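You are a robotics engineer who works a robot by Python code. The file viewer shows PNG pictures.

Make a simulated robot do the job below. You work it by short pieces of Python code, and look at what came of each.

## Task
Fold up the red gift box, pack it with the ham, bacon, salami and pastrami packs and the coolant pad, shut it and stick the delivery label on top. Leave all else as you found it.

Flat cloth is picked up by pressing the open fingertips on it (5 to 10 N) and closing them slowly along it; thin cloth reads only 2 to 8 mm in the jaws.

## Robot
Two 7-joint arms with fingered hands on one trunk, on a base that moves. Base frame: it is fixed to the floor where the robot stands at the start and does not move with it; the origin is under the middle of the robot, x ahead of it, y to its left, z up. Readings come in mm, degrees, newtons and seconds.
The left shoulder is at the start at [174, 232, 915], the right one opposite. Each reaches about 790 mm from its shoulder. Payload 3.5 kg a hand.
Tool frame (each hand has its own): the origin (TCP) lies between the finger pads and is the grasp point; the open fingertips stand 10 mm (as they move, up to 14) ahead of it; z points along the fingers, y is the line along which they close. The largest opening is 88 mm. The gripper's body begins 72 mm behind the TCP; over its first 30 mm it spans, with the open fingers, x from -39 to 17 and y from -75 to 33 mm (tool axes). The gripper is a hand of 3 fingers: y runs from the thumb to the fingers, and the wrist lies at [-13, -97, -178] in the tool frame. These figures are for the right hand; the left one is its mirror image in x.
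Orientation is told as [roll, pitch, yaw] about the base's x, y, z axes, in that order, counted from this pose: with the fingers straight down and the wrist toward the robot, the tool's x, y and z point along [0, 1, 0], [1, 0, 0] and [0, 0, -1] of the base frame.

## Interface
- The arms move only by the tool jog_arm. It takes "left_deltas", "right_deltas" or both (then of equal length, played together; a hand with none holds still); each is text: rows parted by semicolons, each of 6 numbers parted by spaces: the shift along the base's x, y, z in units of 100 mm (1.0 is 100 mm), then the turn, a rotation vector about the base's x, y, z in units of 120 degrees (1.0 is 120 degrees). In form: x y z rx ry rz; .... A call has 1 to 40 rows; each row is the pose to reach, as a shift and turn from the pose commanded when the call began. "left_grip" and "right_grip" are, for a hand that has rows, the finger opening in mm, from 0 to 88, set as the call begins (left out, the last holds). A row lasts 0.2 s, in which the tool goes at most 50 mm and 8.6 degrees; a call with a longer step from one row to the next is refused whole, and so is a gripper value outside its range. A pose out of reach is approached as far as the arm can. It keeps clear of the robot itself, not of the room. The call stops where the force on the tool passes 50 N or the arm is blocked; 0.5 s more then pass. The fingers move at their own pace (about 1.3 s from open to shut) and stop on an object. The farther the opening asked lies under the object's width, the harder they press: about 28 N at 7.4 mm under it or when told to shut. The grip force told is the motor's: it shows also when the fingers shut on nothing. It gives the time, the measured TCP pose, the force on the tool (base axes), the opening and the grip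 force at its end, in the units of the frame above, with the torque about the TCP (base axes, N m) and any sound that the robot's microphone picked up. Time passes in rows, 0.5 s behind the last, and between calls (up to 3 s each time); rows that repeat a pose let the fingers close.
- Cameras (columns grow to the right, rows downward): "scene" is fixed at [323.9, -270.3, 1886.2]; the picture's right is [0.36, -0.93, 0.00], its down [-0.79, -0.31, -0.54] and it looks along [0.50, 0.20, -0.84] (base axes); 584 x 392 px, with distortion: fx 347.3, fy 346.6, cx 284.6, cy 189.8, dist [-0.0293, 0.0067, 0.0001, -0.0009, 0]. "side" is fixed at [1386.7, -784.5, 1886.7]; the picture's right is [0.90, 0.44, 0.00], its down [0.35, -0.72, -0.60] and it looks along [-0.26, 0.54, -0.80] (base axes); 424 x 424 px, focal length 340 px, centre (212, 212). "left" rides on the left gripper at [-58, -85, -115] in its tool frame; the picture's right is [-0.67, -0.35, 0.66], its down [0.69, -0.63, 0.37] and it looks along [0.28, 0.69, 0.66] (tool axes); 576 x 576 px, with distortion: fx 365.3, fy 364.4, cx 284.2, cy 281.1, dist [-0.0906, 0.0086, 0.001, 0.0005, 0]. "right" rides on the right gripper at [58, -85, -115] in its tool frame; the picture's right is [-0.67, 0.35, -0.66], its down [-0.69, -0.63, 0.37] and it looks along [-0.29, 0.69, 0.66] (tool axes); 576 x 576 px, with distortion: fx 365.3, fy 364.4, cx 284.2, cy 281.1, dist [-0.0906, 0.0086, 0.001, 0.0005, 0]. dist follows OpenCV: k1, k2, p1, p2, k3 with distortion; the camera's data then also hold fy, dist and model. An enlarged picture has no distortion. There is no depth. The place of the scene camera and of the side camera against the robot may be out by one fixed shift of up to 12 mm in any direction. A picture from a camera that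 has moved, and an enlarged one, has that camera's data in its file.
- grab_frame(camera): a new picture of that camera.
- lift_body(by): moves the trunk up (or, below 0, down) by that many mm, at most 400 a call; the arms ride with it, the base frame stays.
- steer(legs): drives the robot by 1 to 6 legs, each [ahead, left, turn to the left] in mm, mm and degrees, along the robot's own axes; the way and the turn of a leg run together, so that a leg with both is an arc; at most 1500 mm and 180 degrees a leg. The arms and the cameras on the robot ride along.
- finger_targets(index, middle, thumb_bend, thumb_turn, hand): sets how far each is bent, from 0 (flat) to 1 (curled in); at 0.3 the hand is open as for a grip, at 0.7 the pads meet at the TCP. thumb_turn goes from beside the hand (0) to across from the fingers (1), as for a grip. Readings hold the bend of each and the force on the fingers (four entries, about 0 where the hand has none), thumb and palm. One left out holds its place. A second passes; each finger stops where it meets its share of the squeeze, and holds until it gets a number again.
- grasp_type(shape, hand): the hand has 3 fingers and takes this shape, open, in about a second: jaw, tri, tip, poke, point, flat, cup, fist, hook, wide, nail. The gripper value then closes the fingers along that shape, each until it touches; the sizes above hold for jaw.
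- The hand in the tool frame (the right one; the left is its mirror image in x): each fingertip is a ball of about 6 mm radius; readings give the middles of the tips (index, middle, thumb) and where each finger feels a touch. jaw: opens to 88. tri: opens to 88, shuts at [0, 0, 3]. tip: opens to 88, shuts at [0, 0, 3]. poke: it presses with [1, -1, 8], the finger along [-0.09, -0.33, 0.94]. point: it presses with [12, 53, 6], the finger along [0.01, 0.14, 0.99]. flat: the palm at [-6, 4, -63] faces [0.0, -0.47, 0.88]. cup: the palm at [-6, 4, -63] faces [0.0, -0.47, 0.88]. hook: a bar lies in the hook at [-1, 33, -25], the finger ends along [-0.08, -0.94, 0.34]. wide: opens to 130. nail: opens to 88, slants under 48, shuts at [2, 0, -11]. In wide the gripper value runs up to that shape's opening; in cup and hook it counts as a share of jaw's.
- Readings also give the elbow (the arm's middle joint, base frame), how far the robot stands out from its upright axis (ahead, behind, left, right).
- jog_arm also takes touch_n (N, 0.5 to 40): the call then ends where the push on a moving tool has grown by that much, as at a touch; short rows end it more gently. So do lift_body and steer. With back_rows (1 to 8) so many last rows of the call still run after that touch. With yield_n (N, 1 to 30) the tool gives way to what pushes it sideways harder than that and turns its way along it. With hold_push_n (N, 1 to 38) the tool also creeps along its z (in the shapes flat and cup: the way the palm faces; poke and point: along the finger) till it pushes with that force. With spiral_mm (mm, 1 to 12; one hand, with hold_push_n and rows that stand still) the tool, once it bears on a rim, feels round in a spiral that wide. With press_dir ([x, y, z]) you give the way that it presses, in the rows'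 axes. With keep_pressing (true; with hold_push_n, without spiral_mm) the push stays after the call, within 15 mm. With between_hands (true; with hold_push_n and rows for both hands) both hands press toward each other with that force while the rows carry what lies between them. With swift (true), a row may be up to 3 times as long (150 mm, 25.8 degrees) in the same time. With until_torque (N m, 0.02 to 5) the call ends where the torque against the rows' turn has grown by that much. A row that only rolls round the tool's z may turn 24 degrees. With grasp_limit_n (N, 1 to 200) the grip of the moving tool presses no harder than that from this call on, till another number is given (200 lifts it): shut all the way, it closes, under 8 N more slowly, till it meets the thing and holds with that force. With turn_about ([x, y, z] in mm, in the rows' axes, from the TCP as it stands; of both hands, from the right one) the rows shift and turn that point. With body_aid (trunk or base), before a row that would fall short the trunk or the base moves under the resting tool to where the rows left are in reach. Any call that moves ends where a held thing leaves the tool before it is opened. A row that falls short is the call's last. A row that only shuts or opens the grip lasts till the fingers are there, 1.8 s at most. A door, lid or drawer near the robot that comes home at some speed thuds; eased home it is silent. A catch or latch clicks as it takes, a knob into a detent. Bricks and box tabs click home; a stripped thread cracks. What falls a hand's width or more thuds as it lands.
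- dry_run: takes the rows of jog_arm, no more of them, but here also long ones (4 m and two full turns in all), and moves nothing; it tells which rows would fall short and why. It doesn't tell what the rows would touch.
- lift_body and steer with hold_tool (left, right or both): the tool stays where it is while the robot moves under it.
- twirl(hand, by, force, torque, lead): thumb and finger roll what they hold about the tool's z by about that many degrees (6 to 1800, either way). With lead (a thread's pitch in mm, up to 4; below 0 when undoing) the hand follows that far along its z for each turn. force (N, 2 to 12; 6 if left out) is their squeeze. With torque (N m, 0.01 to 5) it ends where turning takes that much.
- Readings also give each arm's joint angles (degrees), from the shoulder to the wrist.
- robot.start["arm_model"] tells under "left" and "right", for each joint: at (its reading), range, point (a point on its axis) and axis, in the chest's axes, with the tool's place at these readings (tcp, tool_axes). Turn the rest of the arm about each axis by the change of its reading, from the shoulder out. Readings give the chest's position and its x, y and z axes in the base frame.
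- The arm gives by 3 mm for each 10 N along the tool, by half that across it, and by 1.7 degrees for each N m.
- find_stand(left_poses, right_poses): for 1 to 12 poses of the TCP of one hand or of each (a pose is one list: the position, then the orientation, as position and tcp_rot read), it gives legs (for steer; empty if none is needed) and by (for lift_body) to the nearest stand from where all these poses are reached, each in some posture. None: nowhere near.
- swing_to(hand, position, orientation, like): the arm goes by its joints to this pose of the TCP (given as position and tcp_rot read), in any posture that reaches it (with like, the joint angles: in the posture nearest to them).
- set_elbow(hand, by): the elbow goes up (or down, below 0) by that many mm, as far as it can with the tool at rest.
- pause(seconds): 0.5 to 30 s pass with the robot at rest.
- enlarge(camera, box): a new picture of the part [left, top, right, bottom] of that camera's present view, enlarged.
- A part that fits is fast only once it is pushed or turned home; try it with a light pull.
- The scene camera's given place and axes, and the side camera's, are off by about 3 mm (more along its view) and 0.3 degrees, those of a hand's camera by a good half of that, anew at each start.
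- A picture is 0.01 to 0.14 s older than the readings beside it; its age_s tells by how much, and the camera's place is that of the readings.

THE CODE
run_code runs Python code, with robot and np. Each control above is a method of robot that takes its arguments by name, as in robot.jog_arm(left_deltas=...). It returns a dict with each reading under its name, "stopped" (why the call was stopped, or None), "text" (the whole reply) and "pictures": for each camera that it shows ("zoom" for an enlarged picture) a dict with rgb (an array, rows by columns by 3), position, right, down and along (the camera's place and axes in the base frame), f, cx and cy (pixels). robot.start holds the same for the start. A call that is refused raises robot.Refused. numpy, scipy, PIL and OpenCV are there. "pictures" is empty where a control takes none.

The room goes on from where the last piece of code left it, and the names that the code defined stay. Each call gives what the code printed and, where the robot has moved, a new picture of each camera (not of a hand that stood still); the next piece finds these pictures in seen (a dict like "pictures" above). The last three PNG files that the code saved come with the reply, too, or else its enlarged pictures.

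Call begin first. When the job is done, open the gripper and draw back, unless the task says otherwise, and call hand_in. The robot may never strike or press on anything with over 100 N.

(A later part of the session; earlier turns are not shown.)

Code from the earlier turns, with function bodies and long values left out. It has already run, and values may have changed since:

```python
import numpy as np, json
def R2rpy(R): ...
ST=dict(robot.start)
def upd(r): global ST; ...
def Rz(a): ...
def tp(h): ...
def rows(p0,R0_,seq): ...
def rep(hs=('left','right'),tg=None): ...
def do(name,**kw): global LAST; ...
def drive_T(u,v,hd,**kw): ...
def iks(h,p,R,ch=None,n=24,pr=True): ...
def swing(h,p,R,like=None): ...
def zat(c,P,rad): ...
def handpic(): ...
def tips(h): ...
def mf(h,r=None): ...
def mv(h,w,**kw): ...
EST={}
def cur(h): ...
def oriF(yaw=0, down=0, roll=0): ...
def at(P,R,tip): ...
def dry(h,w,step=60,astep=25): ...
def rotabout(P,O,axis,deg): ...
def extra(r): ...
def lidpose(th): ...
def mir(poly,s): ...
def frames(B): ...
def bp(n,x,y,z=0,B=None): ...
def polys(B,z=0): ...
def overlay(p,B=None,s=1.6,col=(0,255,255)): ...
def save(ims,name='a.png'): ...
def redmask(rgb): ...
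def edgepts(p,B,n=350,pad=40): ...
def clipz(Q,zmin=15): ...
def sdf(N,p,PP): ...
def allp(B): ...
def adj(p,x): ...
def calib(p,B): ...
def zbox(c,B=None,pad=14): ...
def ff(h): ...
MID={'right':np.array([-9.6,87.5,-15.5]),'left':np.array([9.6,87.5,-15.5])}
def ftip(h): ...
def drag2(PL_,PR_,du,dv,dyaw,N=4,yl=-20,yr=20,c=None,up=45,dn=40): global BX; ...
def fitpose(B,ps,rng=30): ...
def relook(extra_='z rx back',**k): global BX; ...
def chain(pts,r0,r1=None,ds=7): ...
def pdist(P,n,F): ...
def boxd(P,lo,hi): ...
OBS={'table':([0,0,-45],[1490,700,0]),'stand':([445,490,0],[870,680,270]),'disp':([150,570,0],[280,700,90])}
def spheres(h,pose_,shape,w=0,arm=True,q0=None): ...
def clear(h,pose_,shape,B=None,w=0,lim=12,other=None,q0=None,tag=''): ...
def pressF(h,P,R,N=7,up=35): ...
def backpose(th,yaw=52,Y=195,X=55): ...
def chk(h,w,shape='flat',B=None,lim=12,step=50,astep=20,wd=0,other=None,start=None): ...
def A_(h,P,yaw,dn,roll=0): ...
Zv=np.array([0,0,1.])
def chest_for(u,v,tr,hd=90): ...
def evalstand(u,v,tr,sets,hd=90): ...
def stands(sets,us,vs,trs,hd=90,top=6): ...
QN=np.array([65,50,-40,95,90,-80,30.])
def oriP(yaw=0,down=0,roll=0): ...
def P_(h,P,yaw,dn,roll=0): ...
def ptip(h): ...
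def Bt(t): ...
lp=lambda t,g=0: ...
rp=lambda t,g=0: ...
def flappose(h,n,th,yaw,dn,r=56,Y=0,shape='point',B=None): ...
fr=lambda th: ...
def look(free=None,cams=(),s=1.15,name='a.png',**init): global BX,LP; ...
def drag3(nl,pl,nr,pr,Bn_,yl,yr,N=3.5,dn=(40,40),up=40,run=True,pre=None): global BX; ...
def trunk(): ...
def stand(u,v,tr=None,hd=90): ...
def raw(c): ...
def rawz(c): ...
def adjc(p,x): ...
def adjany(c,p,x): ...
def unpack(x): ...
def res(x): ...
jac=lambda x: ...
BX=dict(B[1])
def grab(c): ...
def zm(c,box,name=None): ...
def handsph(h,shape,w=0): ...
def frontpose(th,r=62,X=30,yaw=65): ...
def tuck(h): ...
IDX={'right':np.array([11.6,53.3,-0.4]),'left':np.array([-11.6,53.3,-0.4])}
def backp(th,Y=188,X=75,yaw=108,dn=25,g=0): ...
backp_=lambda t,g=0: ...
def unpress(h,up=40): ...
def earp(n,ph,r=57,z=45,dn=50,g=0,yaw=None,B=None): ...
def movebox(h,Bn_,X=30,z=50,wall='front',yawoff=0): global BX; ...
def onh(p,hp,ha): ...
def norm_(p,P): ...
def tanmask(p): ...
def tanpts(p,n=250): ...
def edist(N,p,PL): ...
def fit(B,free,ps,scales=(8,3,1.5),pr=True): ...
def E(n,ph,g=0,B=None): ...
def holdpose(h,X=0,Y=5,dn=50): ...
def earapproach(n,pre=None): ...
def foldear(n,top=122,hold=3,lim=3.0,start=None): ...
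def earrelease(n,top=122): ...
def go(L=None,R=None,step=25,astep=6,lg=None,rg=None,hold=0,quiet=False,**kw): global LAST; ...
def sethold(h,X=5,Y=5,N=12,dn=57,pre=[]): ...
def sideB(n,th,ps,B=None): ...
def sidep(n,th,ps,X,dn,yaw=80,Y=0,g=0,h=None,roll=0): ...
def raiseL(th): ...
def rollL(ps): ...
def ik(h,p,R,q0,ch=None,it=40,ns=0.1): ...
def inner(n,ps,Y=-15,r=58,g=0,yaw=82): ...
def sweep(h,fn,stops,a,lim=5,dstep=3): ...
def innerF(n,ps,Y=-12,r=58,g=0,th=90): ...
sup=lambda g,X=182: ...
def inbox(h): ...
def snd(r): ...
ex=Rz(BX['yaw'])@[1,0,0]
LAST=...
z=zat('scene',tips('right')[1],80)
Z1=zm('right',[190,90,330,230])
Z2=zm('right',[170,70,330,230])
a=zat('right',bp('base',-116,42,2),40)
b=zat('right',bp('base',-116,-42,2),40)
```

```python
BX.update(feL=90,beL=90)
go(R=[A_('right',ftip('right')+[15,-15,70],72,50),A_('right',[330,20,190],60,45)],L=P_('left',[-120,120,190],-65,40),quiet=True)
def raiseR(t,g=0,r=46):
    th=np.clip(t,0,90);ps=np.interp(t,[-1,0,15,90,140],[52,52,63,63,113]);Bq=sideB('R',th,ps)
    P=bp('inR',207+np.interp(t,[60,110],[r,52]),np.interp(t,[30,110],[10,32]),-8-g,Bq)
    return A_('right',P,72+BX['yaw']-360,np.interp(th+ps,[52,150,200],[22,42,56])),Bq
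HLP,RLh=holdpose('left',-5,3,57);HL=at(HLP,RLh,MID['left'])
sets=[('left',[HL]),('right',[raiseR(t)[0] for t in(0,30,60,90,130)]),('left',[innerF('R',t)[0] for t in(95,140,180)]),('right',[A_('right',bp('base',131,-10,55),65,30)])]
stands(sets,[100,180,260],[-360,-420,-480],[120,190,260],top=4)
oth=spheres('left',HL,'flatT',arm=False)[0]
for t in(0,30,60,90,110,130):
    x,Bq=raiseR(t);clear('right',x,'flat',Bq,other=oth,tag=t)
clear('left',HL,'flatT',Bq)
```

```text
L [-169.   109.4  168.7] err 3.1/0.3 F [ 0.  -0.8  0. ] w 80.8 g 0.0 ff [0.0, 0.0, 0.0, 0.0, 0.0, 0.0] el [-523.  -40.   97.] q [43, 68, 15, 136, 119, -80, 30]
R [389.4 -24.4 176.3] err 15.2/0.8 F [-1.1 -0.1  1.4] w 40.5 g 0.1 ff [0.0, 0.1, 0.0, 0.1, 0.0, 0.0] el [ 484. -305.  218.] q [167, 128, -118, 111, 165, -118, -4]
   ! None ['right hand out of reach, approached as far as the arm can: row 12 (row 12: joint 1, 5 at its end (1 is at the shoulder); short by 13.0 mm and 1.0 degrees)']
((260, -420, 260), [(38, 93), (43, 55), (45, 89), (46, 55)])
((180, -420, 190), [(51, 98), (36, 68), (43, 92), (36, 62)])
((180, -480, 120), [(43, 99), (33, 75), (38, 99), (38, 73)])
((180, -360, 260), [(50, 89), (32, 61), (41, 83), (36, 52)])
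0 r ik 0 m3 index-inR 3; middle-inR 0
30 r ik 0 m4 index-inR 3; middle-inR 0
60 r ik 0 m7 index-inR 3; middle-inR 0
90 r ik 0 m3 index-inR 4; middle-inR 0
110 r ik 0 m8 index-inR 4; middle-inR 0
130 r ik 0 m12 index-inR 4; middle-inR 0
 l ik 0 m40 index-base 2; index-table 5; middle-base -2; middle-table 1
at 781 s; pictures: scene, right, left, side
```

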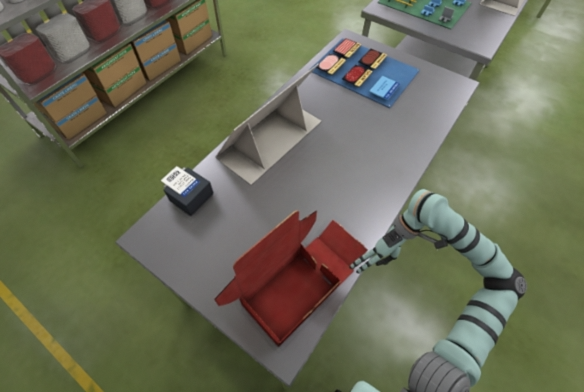

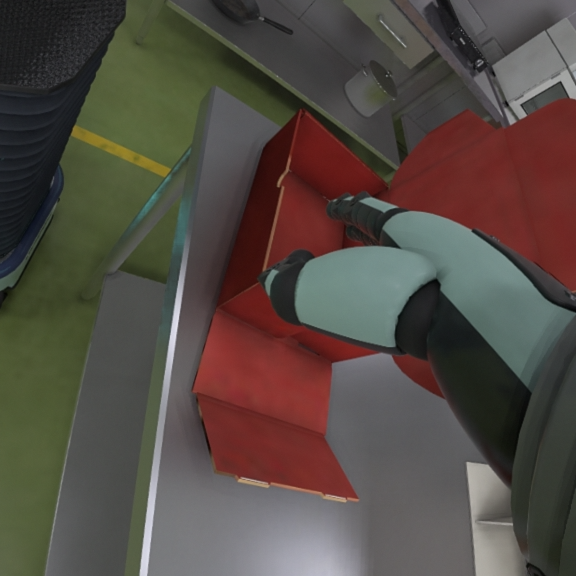

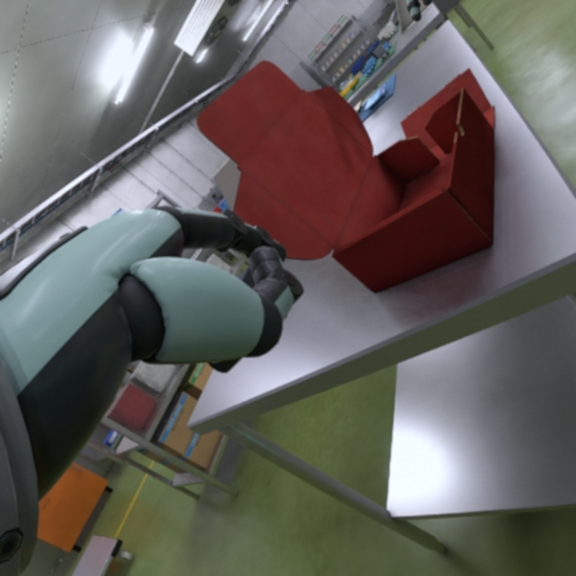

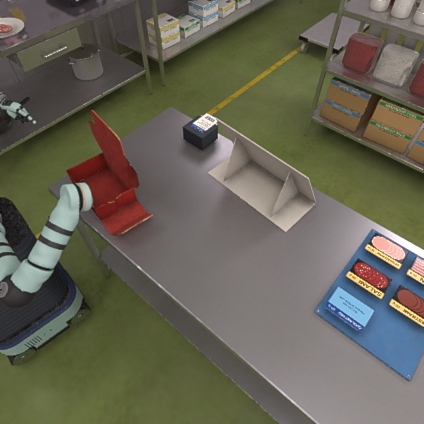

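```python
import inspect
rep()
print(trunk(), {k:round(v,1) for k,v in BX.items()})
look(None,cams=['left','right'])
save([grab('side')['rgb'],grab('scene')['rgb']],'c.png')
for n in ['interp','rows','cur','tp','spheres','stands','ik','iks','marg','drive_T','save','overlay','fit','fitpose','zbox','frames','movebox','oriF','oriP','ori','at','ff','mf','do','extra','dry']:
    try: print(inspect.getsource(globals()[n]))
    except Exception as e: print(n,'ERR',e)
print(QN,MID,IDX,OBS)
```

```text
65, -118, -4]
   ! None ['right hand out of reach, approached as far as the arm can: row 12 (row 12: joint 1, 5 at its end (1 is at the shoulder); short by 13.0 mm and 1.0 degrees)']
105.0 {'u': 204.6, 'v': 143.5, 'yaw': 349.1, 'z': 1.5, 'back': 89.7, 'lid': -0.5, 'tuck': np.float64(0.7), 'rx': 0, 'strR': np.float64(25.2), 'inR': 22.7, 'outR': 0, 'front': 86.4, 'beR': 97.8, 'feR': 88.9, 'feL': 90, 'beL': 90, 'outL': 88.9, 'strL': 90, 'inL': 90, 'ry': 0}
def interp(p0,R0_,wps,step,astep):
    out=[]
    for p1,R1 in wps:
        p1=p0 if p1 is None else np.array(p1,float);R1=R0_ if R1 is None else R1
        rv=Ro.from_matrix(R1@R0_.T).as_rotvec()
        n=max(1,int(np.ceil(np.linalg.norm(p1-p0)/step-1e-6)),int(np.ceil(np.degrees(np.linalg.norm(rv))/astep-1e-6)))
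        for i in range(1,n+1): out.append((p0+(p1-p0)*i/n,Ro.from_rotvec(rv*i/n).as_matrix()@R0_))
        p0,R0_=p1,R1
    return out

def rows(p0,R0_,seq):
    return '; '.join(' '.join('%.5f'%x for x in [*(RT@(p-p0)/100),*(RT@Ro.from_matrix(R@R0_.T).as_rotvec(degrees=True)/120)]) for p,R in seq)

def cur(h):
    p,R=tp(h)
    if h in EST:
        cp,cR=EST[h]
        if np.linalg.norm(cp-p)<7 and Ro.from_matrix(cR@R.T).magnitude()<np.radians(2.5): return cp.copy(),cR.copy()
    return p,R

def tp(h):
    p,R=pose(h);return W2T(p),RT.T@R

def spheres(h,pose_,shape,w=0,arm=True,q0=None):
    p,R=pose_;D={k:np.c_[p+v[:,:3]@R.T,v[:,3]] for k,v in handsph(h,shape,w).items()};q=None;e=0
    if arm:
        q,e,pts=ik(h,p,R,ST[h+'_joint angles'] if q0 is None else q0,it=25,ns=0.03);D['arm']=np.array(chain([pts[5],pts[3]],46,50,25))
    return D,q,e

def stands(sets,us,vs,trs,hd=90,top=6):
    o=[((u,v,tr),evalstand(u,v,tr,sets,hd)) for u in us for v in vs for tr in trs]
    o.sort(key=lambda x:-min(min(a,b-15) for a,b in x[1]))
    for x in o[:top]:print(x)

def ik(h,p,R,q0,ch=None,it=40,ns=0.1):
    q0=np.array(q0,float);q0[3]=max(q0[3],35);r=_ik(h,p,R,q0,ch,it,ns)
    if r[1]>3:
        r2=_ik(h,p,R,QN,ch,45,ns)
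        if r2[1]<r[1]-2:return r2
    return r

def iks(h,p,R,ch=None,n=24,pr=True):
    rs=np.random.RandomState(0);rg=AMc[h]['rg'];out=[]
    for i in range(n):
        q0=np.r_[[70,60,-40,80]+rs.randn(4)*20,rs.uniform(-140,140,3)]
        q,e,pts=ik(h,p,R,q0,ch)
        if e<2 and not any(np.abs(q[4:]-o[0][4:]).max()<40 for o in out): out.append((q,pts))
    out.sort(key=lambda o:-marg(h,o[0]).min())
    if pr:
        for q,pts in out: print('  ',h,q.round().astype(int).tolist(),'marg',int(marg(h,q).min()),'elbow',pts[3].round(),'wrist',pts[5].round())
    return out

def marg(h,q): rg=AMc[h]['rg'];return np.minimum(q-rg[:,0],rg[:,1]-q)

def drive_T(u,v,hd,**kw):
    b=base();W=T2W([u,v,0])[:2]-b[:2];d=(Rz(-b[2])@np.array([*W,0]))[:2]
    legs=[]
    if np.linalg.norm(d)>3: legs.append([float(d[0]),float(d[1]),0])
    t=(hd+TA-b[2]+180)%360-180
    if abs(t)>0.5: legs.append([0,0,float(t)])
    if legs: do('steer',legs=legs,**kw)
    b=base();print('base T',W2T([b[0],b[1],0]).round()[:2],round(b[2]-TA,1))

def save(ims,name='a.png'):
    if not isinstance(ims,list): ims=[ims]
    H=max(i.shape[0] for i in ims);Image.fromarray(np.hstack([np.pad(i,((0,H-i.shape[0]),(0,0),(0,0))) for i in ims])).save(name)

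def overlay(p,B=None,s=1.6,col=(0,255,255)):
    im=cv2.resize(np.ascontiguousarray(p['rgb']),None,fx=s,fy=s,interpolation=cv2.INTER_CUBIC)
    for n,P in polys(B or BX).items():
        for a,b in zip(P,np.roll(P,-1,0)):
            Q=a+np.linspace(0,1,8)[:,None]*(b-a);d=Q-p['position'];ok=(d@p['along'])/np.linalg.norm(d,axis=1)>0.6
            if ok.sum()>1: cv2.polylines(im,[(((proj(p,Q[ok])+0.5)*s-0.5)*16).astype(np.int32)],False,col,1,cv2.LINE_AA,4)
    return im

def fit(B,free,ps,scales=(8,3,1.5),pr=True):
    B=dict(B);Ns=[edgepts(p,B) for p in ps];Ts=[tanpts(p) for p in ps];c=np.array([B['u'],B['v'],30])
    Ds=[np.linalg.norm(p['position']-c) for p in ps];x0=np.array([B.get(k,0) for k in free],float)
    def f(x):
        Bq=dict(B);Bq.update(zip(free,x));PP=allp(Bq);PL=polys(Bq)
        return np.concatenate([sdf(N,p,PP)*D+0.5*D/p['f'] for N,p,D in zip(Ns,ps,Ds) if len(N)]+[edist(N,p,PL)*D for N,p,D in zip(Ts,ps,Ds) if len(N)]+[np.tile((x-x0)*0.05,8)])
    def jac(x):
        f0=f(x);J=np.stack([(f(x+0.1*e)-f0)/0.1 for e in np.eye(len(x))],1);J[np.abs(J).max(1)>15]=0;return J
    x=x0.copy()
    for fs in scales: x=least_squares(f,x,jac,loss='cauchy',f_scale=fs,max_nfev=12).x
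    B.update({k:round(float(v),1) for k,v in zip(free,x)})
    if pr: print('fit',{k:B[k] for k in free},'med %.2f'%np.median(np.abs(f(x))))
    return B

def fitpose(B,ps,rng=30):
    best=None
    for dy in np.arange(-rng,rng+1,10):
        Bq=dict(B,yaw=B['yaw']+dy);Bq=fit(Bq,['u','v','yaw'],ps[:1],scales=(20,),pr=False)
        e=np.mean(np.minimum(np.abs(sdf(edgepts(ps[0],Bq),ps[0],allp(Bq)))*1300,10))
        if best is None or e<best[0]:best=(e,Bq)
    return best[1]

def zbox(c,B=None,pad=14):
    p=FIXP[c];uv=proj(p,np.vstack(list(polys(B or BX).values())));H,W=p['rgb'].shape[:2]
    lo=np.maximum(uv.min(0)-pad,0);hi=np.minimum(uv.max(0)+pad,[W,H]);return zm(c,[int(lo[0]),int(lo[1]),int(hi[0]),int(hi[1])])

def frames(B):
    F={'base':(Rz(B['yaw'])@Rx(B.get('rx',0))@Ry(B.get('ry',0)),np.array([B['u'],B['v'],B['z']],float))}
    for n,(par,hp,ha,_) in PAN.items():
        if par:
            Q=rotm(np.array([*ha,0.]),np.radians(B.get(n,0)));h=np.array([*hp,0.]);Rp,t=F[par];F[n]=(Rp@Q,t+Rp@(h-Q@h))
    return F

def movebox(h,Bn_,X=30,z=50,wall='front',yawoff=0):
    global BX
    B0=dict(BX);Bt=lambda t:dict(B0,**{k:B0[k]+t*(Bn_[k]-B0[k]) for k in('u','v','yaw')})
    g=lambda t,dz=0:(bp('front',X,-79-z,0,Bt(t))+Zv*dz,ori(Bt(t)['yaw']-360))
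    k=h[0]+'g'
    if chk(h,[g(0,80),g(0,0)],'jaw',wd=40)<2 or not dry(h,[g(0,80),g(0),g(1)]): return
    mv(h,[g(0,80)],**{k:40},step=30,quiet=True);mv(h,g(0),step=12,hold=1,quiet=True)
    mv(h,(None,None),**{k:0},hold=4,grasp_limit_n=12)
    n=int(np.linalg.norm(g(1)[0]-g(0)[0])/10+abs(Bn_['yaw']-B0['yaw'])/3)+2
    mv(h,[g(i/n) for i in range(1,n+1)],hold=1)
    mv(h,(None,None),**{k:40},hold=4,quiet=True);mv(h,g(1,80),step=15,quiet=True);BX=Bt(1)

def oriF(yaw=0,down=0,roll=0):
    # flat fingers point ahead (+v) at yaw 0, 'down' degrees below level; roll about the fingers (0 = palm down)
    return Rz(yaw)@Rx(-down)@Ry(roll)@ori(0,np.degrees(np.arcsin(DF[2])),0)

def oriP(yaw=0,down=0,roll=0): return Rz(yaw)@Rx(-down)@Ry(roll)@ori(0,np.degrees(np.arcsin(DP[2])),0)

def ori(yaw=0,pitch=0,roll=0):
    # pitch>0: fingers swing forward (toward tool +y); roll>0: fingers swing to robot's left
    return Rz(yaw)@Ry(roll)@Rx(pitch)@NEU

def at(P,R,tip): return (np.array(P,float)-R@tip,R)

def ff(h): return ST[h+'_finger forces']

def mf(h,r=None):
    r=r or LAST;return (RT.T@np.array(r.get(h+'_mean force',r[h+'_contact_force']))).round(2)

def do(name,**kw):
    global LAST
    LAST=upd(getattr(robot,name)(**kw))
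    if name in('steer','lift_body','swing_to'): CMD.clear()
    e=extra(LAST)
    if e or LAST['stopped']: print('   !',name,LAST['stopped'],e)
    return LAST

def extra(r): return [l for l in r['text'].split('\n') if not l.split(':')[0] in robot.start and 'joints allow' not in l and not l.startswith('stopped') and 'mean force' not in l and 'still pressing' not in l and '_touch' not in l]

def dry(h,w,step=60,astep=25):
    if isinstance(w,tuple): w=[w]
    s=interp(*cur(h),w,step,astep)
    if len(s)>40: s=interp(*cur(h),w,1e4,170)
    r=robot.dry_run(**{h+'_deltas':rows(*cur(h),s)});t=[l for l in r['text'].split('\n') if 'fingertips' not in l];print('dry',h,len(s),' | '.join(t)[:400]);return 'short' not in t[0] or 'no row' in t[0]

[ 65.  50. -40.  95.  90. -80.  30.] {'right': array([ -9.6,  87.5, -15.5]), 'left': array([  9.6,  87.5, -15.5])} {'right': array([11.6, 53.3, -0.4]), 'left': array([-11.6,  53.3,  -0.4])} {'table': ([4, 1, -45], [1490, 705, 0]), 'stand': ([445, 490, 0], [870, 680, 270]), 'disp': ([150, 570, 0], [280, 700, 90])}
at 781 s; pictures: a.png, b.png, c.png
```

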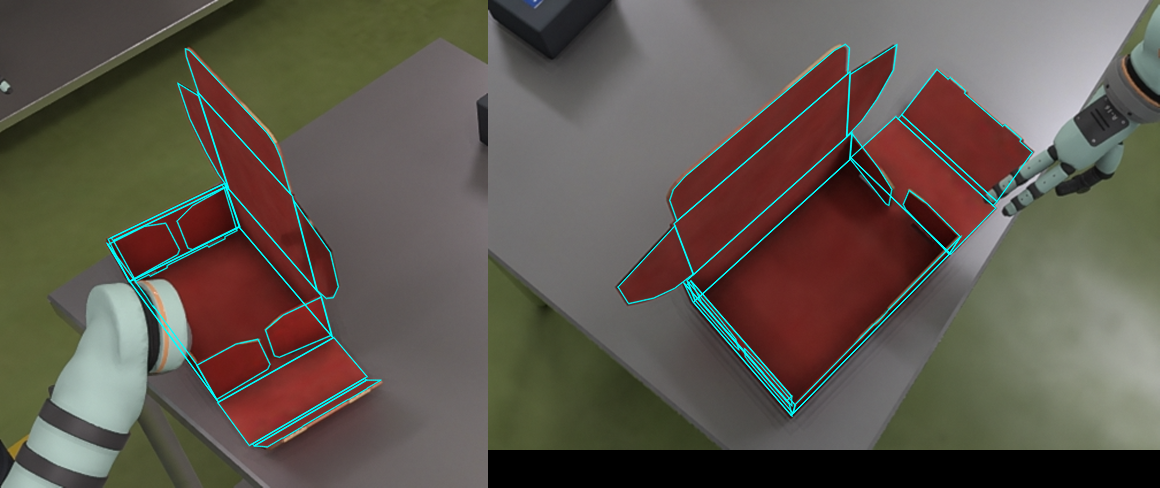

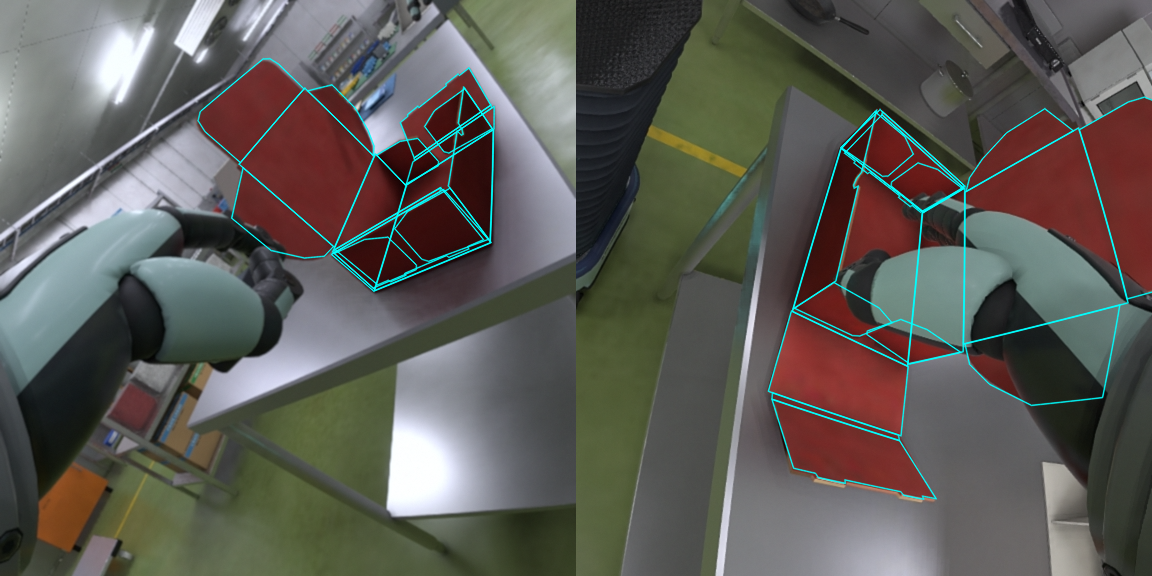

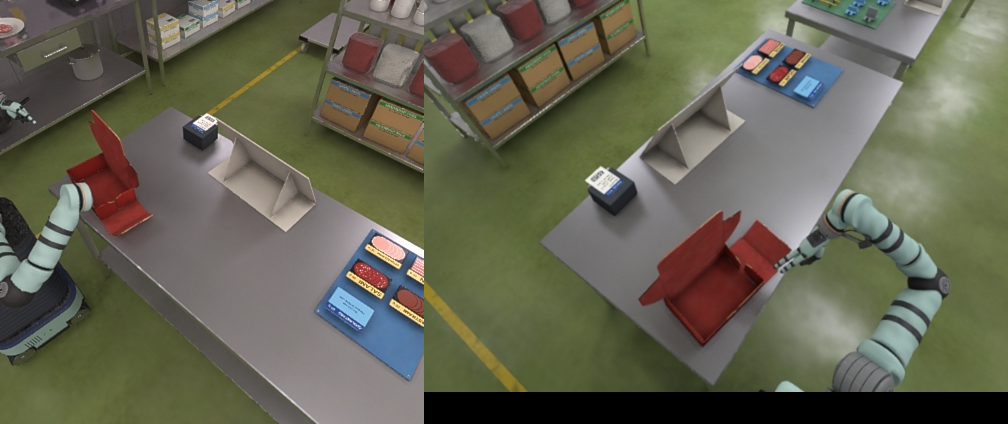

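```python
do('lift_body',by=140.0);rep()
drive_T(-61,-430,90);rep()
p,R=tp('right');print(R2rpy(R) , trunk())
iks('right',p,R)
```

```text
L [-167.1  111.6  305.2]  F [-0.2 -0.1  0.1] w 80.8 g 0.0 ff [0.1, 0.1, 0.1, 0.0, 0.0, 0.1] el [-547. -100.  322.] q [42, 78, -13, 126, 114, -54, 11]
R [391.7 -23.1 317.2]  F [-0.5  0.2  0.2] w 40.5 g 0.0 ff [0.1, 0.1, 0.0, 0.0, 0.1, 0.0] el [ 468. -339.  455.] q [112, 112, -94, 103, 164, -94, -28]
base T [ -59. -433.] 90.0
L [-232.     7.5  308.3]  F [ 0.9  0.2 -0.5] w 80.8 g 0.1 ff [0.1, 0.0, 0.1, 0.0, 0.0, 0.1] el [-578. -253.  321.] q [42, 79, -13, 126, 114, -55, 11]
R [342.8 -48.1 319.9]  F [0.8 0.1 0.4] w 40.4 g 0.0 ff [0.1, 0.0, 0.0, 0.1, 0.0, 0.0] el [ 463. -352.  458.] q [112, 112, -94, 103, 164, -94, -28]
[ -0.4   4.1 158.7] 245.0
   right [53, 111, -35, 100, -69, 94, 95] marg 35 elbow [ 461. -349.  457.] wrist [425. -68. 504.]
   right [24, 96, 7, 98, 161, -110, -11] marg 3 elbow [ 475. -327.  390.] wrist [425. -68. 504.]
   right [0, 147, -18, 96, -154, -79, -72] marg 0 elbow [ 354. -334.  586.] wrist [425. -68. 504.]
at 785 s; pictures: scene, right, left, side
```

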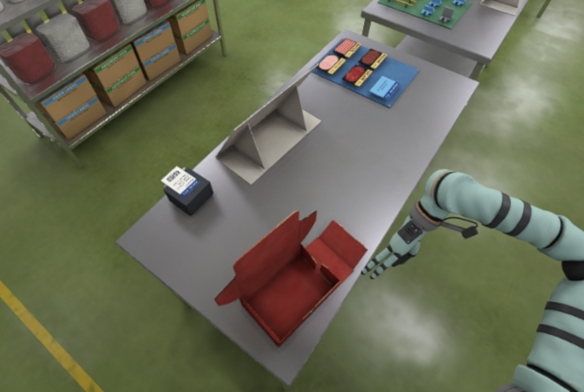

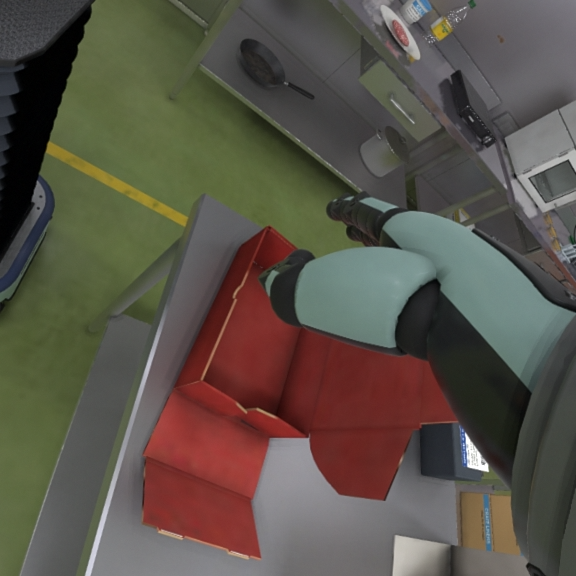

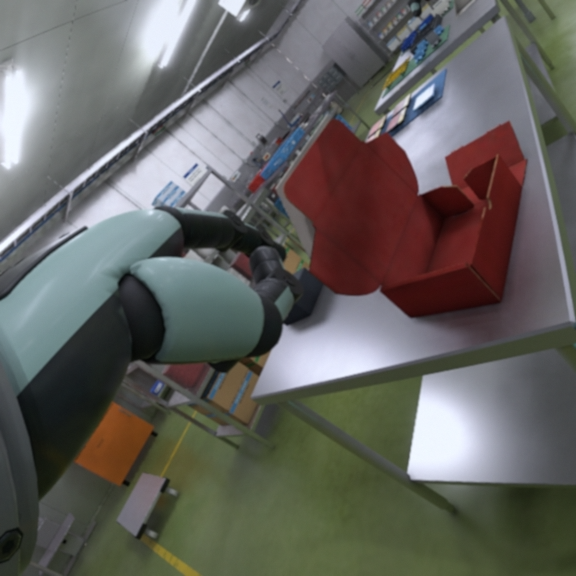

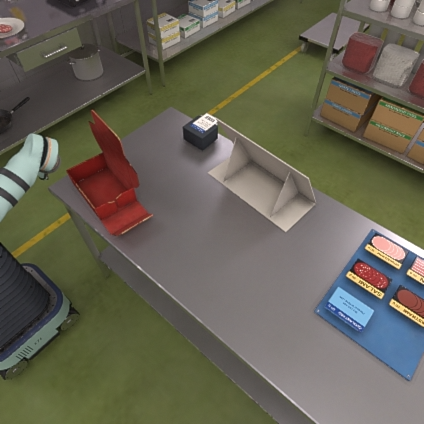

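```python
hp=holdpose('left',-5,3,57);HL=at(hp[0],hp[1],MID['left'])
sets=[('left',[HL]+[innerF('R',ps)[0] for ps in (90,120,150,180)]),('right',[raiseR(t)[0] for t in (0,30,60,90,125)])]
stands(sets,[180,220,260,300],[-440,-400,-360],[150,200,250,300],top=10)
```

```text
((220, -440, 200), [(45, 94), (40, 63)])
((180, -440, 200), [(39, 93), (37, 70)])
((180, -400, 250), [(37, 87), (38, 67)])
((180, -360, 300), [(37, 80), (37, 61)])
((220, -400, 250), [(44, 88), (37, 59)])
((260, -440, 200), [(42, 95), (37, 57)])
((260, -400, 300), [(37, 86), (43, 53)])
((260, -400, 250), [(48, 89), (36, 52)])
((220, -360, 300), [(43, 82), (35, 53)])
((300, -440, 200), [(39, 96), (35, 52)])
at 785 s; pictures: none, as the robot has not moved
```

```python
stand(220,-420,None);rep()
p,R=raiseR(0,g=30)[0];print(p)
w=[(np.array([520,60,230.]),oriF(55,25))]
chk('right',w,'flatT');dry('right',w)
iks('right',*w[0])
```

```text
base T [ 222. -423.] 89.5
L [ 51.6  21.7 307.5]  F [1.2 0.6 0.5] w 80.8 g 0.0 ff [0.0, 0.0, 0.1, 0.0, 0.0, 0.1] el [-297. -243.  324.] q [42, 79, -13, 126, 114, -55, 11]
R [623.3 -36.4 318.5]  F [-0.5 -0.1 -0.2] w 40.5 g 0.0 ff [0.0, 0.0, 0.0, 0.1, 0.1, 0.0] el [ 741. -340.  461.] q [112, 112, -94, 103, 164, -94, -28]
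[529.46591616  57.46184818 -26.41072914]
chk right n 4 ik 0 marg 3 q6 -79..-40 
dry right 3 every row is in reach
   right [35, 85, -19, 106, -79, 60, 128] marg 38 elbow [ 750. -276.  334.] wrist [644. -12. 373.]
   right [30, 72, -4, 105, 126, -76, -9] marg 38 elbow [ 737. -265.  274.] wrist [644. -12. 373.]
   right [107, 98, -110, 108, -37, 38, 107] marg 36 elbow [ 732. -273.  454.] wrist [644. -12. 373.]
   right [-35, 137, 18, 100, 11, 40, 71] marg 10 elbow [ 675. -258.  518.] wrist [644. -12. 373.]
   right [-32, 142, 11, 101, -137, -43, -95] marg 5 elbow [ 657. -251.  532.] wrist [644. -12. 373.]
at 788 s; pictures: scene, right, left, side
```

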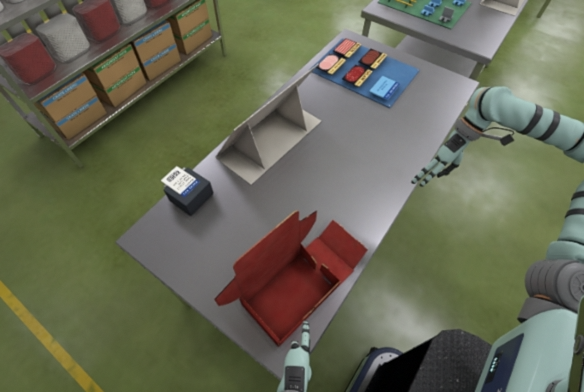

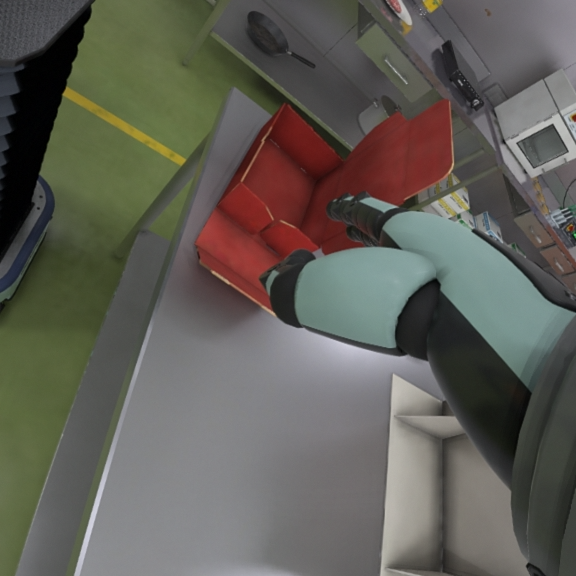

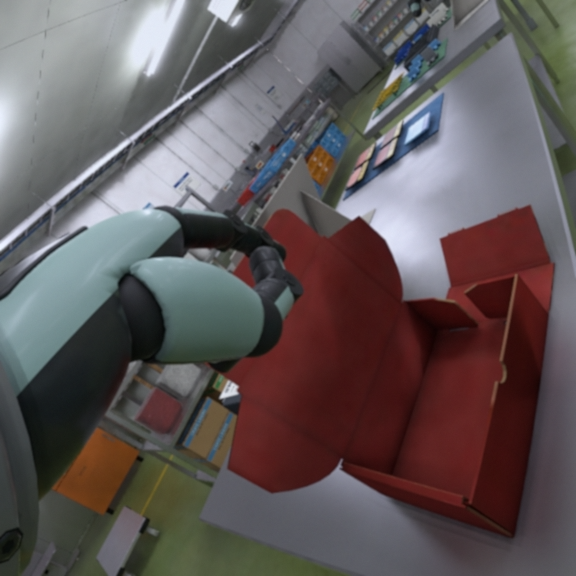

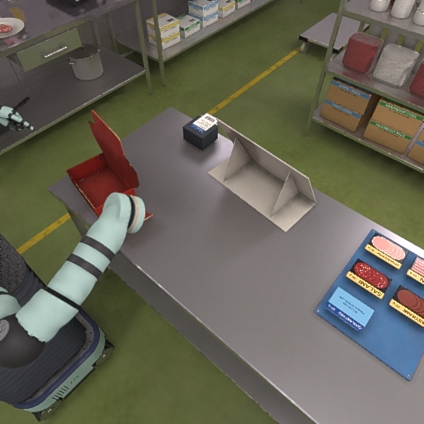

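```python
swing('right',np.array([560,60,200.]),oriF(52,25),like=[50,62,-25,100,110,-70,15])
do('grasp_type',shape='flat',hand='right');tuck('left')
look('u v yaw back strR inR',cams=['right'])
```

```text
R [560.5  59.1 201.6] err 1.9/0.1 F [ 0.1 -0.7  0. ] w 40.6 g 0.1 ff [0.1, 0.0, 0.0, 0.1, 0.1, 0.0] el [ 740. -294.  270.] q [21, 74, 0, 103, 127, -72, -17]
[[-10.0, 79.7, -21.0], [8.9, 7.8, -16.7], [-14.9, 25.7, -22.5]] [0.01, 0.77, 0.98, 0.87]
fit {'u': 203.6, 'v': 143.4, 'yaw': 349.1, 'back': 89.7, 'strR': -9.2, 'inR': 56.4} med 1.20
at 796 s; pictures: scene, right, left, side, a.png, b.png
```

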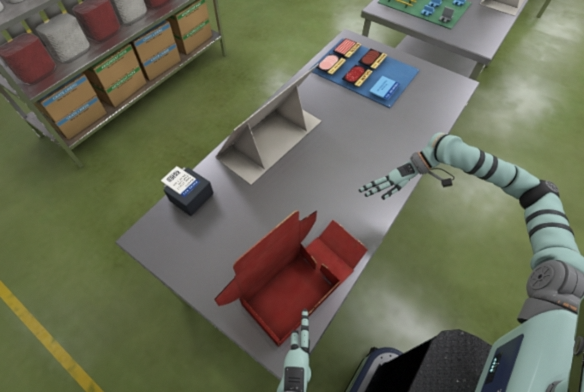

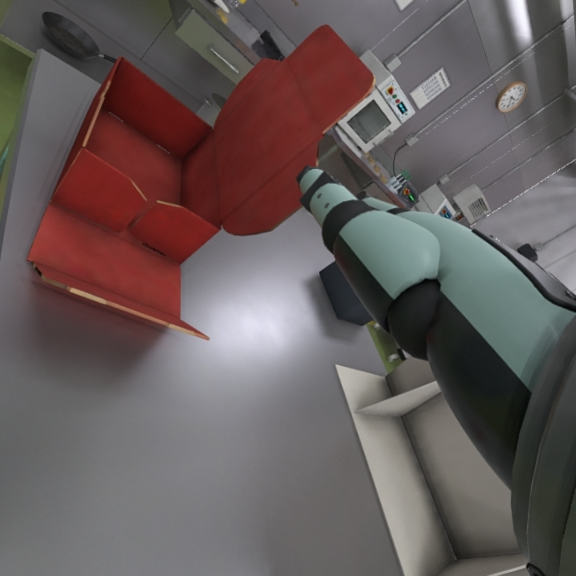

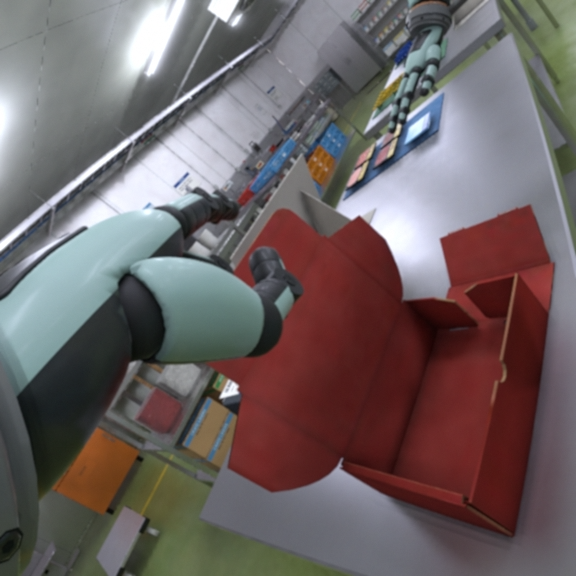

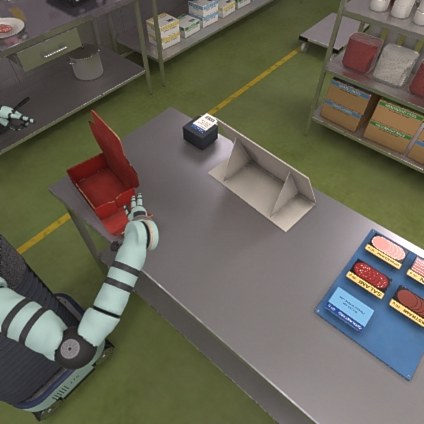

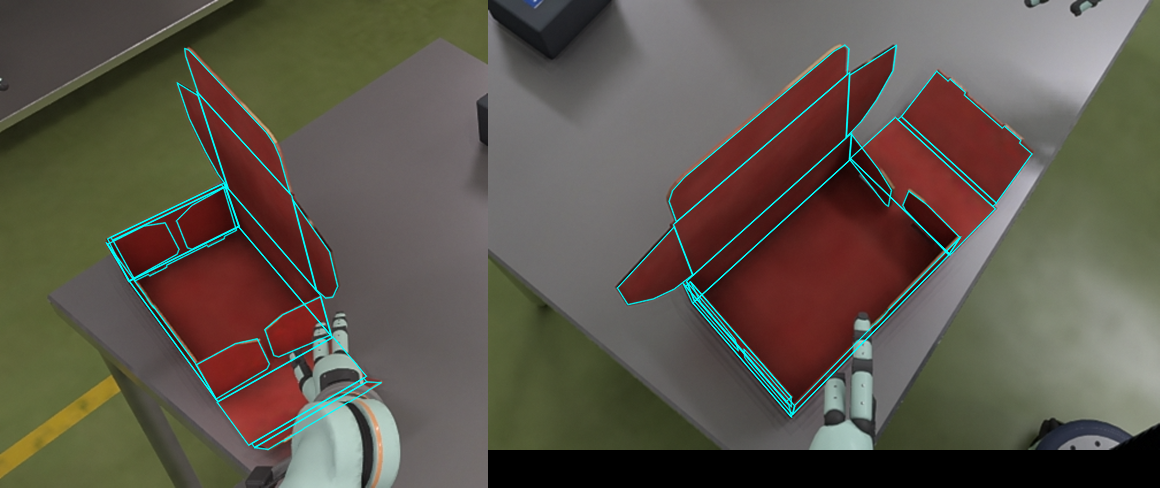

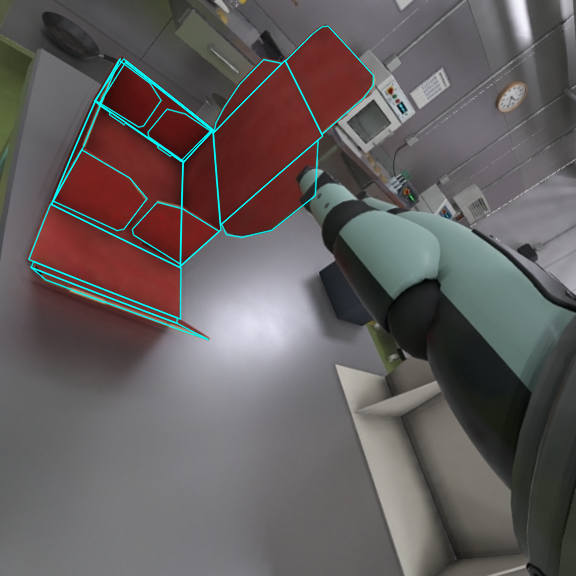

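```python
BX.update(strR=25,inR=23)
do('pause',seconds=1.0);print(ST['left_bend'],ff('left'))
do('grasp_type',shape='flat',hand='left');do('pause',seconds=1.5);print(ST['left_bend'])
tuck('left');rep()
```

```text
[0.01, 0.57, 0.98, 0.86] [0.1, 0.1, 0.0, 0.0, 0.0, 0.0]
[0.01, 0.0, 0.32, 0.0]
[[-8.3, 78.3, -17.9], [8.3, 8.1, -17.6], [-15.1, 25.9, -22.8]] [0.0, 0.77, 0.98, 0.87]
L [ 52.   19.9 307.3]  F [-0.3  0.   0.1] w 38.8 g 0.0 ff [0.0, 0.0, 0.0, 0.0, 0.1, 0.0] el [-297. -243.  324.] q [42, 79, -13, 126, 114, -55, 11]
R [560.3  59.1 201.7]  F [-0.  -0.2 -0.4] w 0.0 g 0.1 ff [0.0, 0.0, 0.0, 0.0, 0.0, 0.0] el [ 742. -292.  271.] q [21, 74, 0, 103, 127, -72, -17]
at 804 s; pictures: scene, side
```

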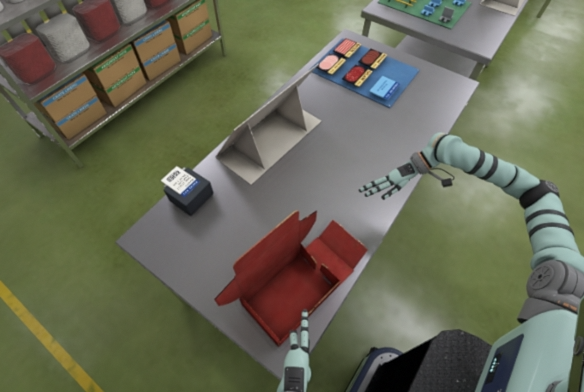

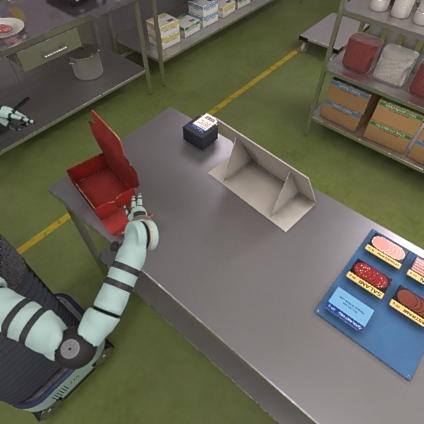

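```python
for i in range(3): do('pause',seconds=1.0);print(ST['left_bend'])
do('finger_targets',hand='left',middle=0.0);print(ST['left_bend'])
for i in range(3): do('pause',seconds=1.0);print(ST['left_bend'],ST['left_fingertips'])
```

```text
[0.0, 0.57, 0.99, 0.87]
[0.0, 0.31, 1.0, 0.62]
[0.0, 0.21, 1.0, 0.6]
[0.0, 0.13, 1.0, 0.62]
[0.0, 0.06, 1.0, 0.62] [[-9.8, 80.9, -20.4], [9.2, 82.7, -10.8], [-13.7, 25.8, -23.0]]
[0.0, 0.02, 1.0, 0.62] [[-9.8, 80.9, -20.4], [9.0, 87.0, -14.1], [-15.6, 25.5, -23.3]]
[0.0, 0.0, 1.0, 0.62] [[-9.8, 80.9, -20.4], [9.6, 88.9, -16.0], [-13.8, 26.5, -22.9]]
at 811 s; pictures: scene, side
```

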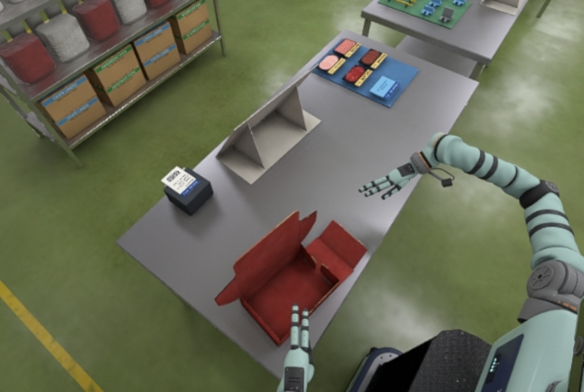

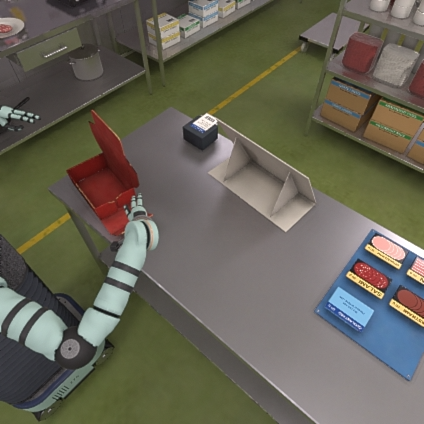

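```python
mv('left',(tp('left')[0]+[-10,0,0],None),grasp_limit_n=200)
print(ST['left_bend'],ST['left_fingertips'])
P,R=holdpose('left',-5,3,57)
pre=[at(P+[-110,-70,210],R,MID['left'])]
w=pre+[at(P+[-50,-25,150],R,MID['left']),at(P+[-20,-5,90],R,MID['left']),at(P+Zv*35,R,MID['left'])]
chk('left',w,'flatT');dry('left',w)
```

```text
L [ 41.7  21.6 308.5] err 2.1/0.2 F [-0.1 -0.7  0.3] w 40.6 g 0.0 ff [0.0, 0.0, 0.0, 0.1, 0.1, 0.1] el [-298. -246.  324.] q [40, 80, -11, 125, 117, -55, 8]
[0.0, 0.0, 1.0, 0.62] [[-9.8, 80.9, -20.4], [9.6, 88.9, -16.0], [-13.8, 26.5, -22.9]]
chk left n 9 ik 0 marg 23 q6 -112..-76 
dry left 8 every row is in reach
at 812 s; pictures: scene, left, side
```

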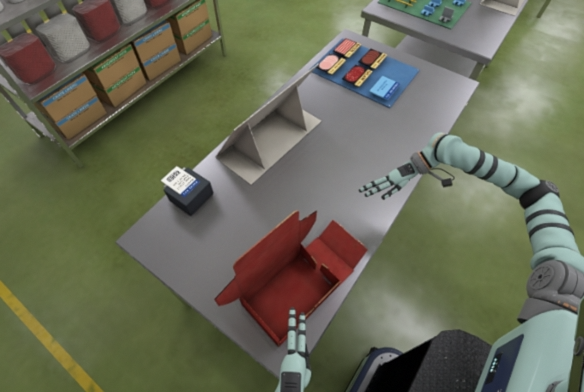

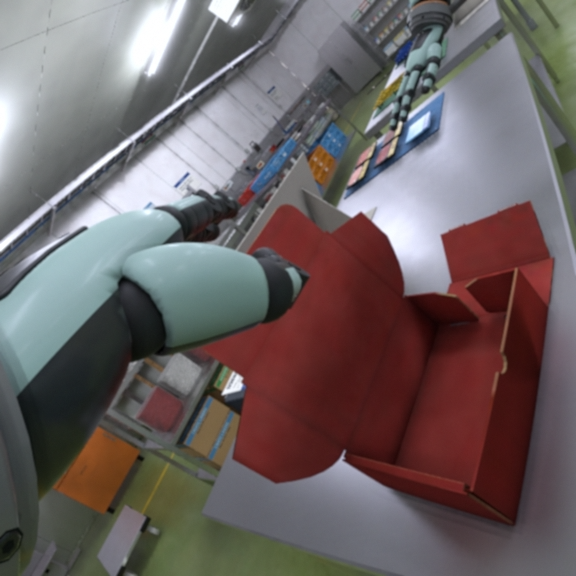

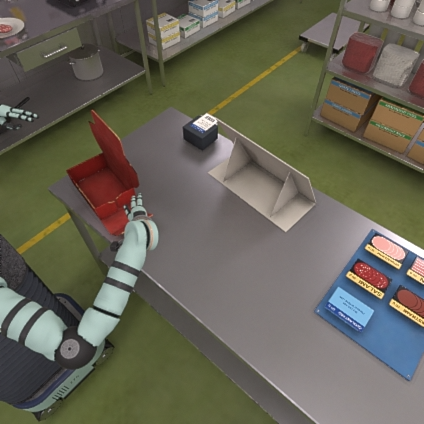

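```python
sethold('left',X=-5,Y=3,N=13,pre=pre)
look('u v yaw')
p,R=raiseR(0,g=25)[0]
w=[(p+[30,0,70],R),(p,R)]
chk('right',w,'flat');dry('right',w)
```

```text
chk left n 9 ik 0 marg 23 q6 -112..-76 
dry left 8 every row is in reach
L [119.9 144.5  10.9] err 8.0/1.8 F [-0.1  0.8  9.9] w 40.8 g 5.2 ff [0.0, 10.3, 0.0, 0.0, 0.0, 0.0] el [-77. -84. 230.] q [66, 27, -50, 57, 108, -92, -36]
fit {'u': 206.4, 'v': 143.2, 'yaw': 349.1} med 1.28
chk right n 6 ik 0 marg 38 q6 -80..-73 middle-inR 11@4
dry right 5 every row is in reach
at 820 s; pictures: scene, left, side, a.png
```

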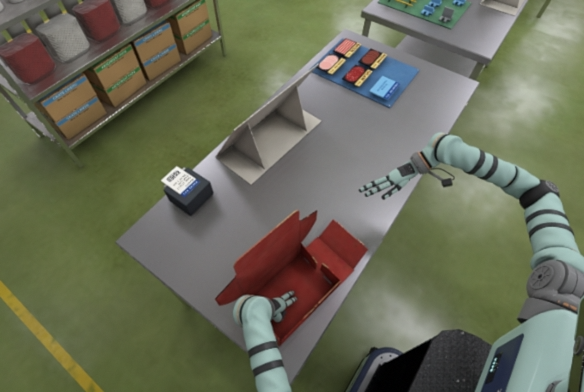

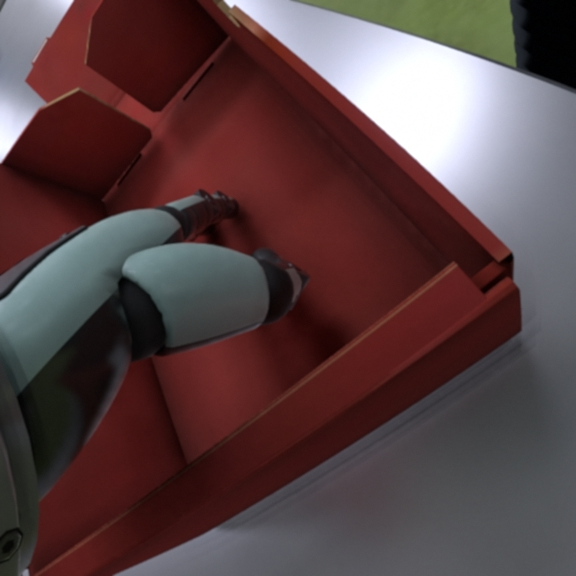

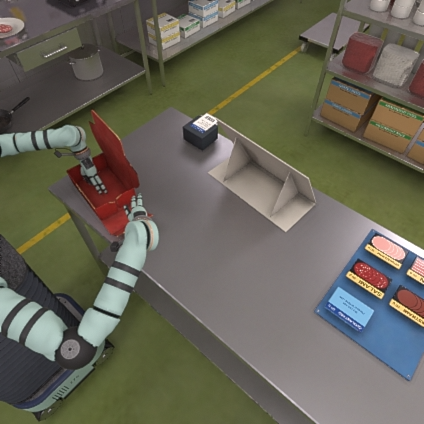

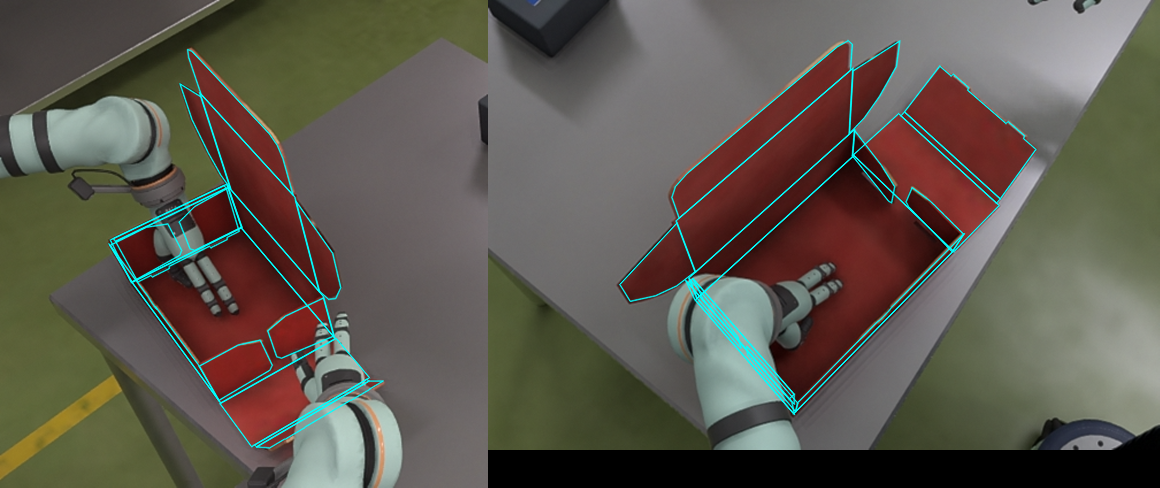

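```python
mv('right',w,step=25,quiet=True)
mv('right',raiseR(0,g=0)[0],step=8,hold=1)
ok=sweep('right',raiseR,[15,35,55],0,lim=6)
B_=raiseR(55)[1];look('u v yaw outR inR',outR=55,strR=31,inR=31,cams=['right'])
```

```text
R [509.2  63.1  -7.1] err 2.1/0.4 F [ 0.3 -0.7 -0.7] w 0.0 g 0.1 ff [0.0, 0.1, 0.1, 0.0, 0.1, 0.0] el [ 669. -287.  147.] q [18, 47, -10, 87, 117, -70, -46]
15 [0.1, 1.0, 0.0, 0.1, 0.0, 0.0] [ 1.15 -1.25 -1.1 ] [ 690. -272.  171.]
35 [0.0, 1.2, 0.0, 0.0, 0.1, 0.1] [ 0.41 -0.41 -0.5 ] [ 694. -246.  194.]
55 [0.0, 0.0, 0.0, 0.0, 0.1, 0.0] [-0.34  0.12 -0.3 ] [ 681. -208.  212.]
fit {'u': 206.5, 'v': 143.6, 'yaw': 349.3, 'outR': -8.3, 'inR': 498.7} med 2.26
at 832 s; pictures: scene, right, side, a.png, b.png
```

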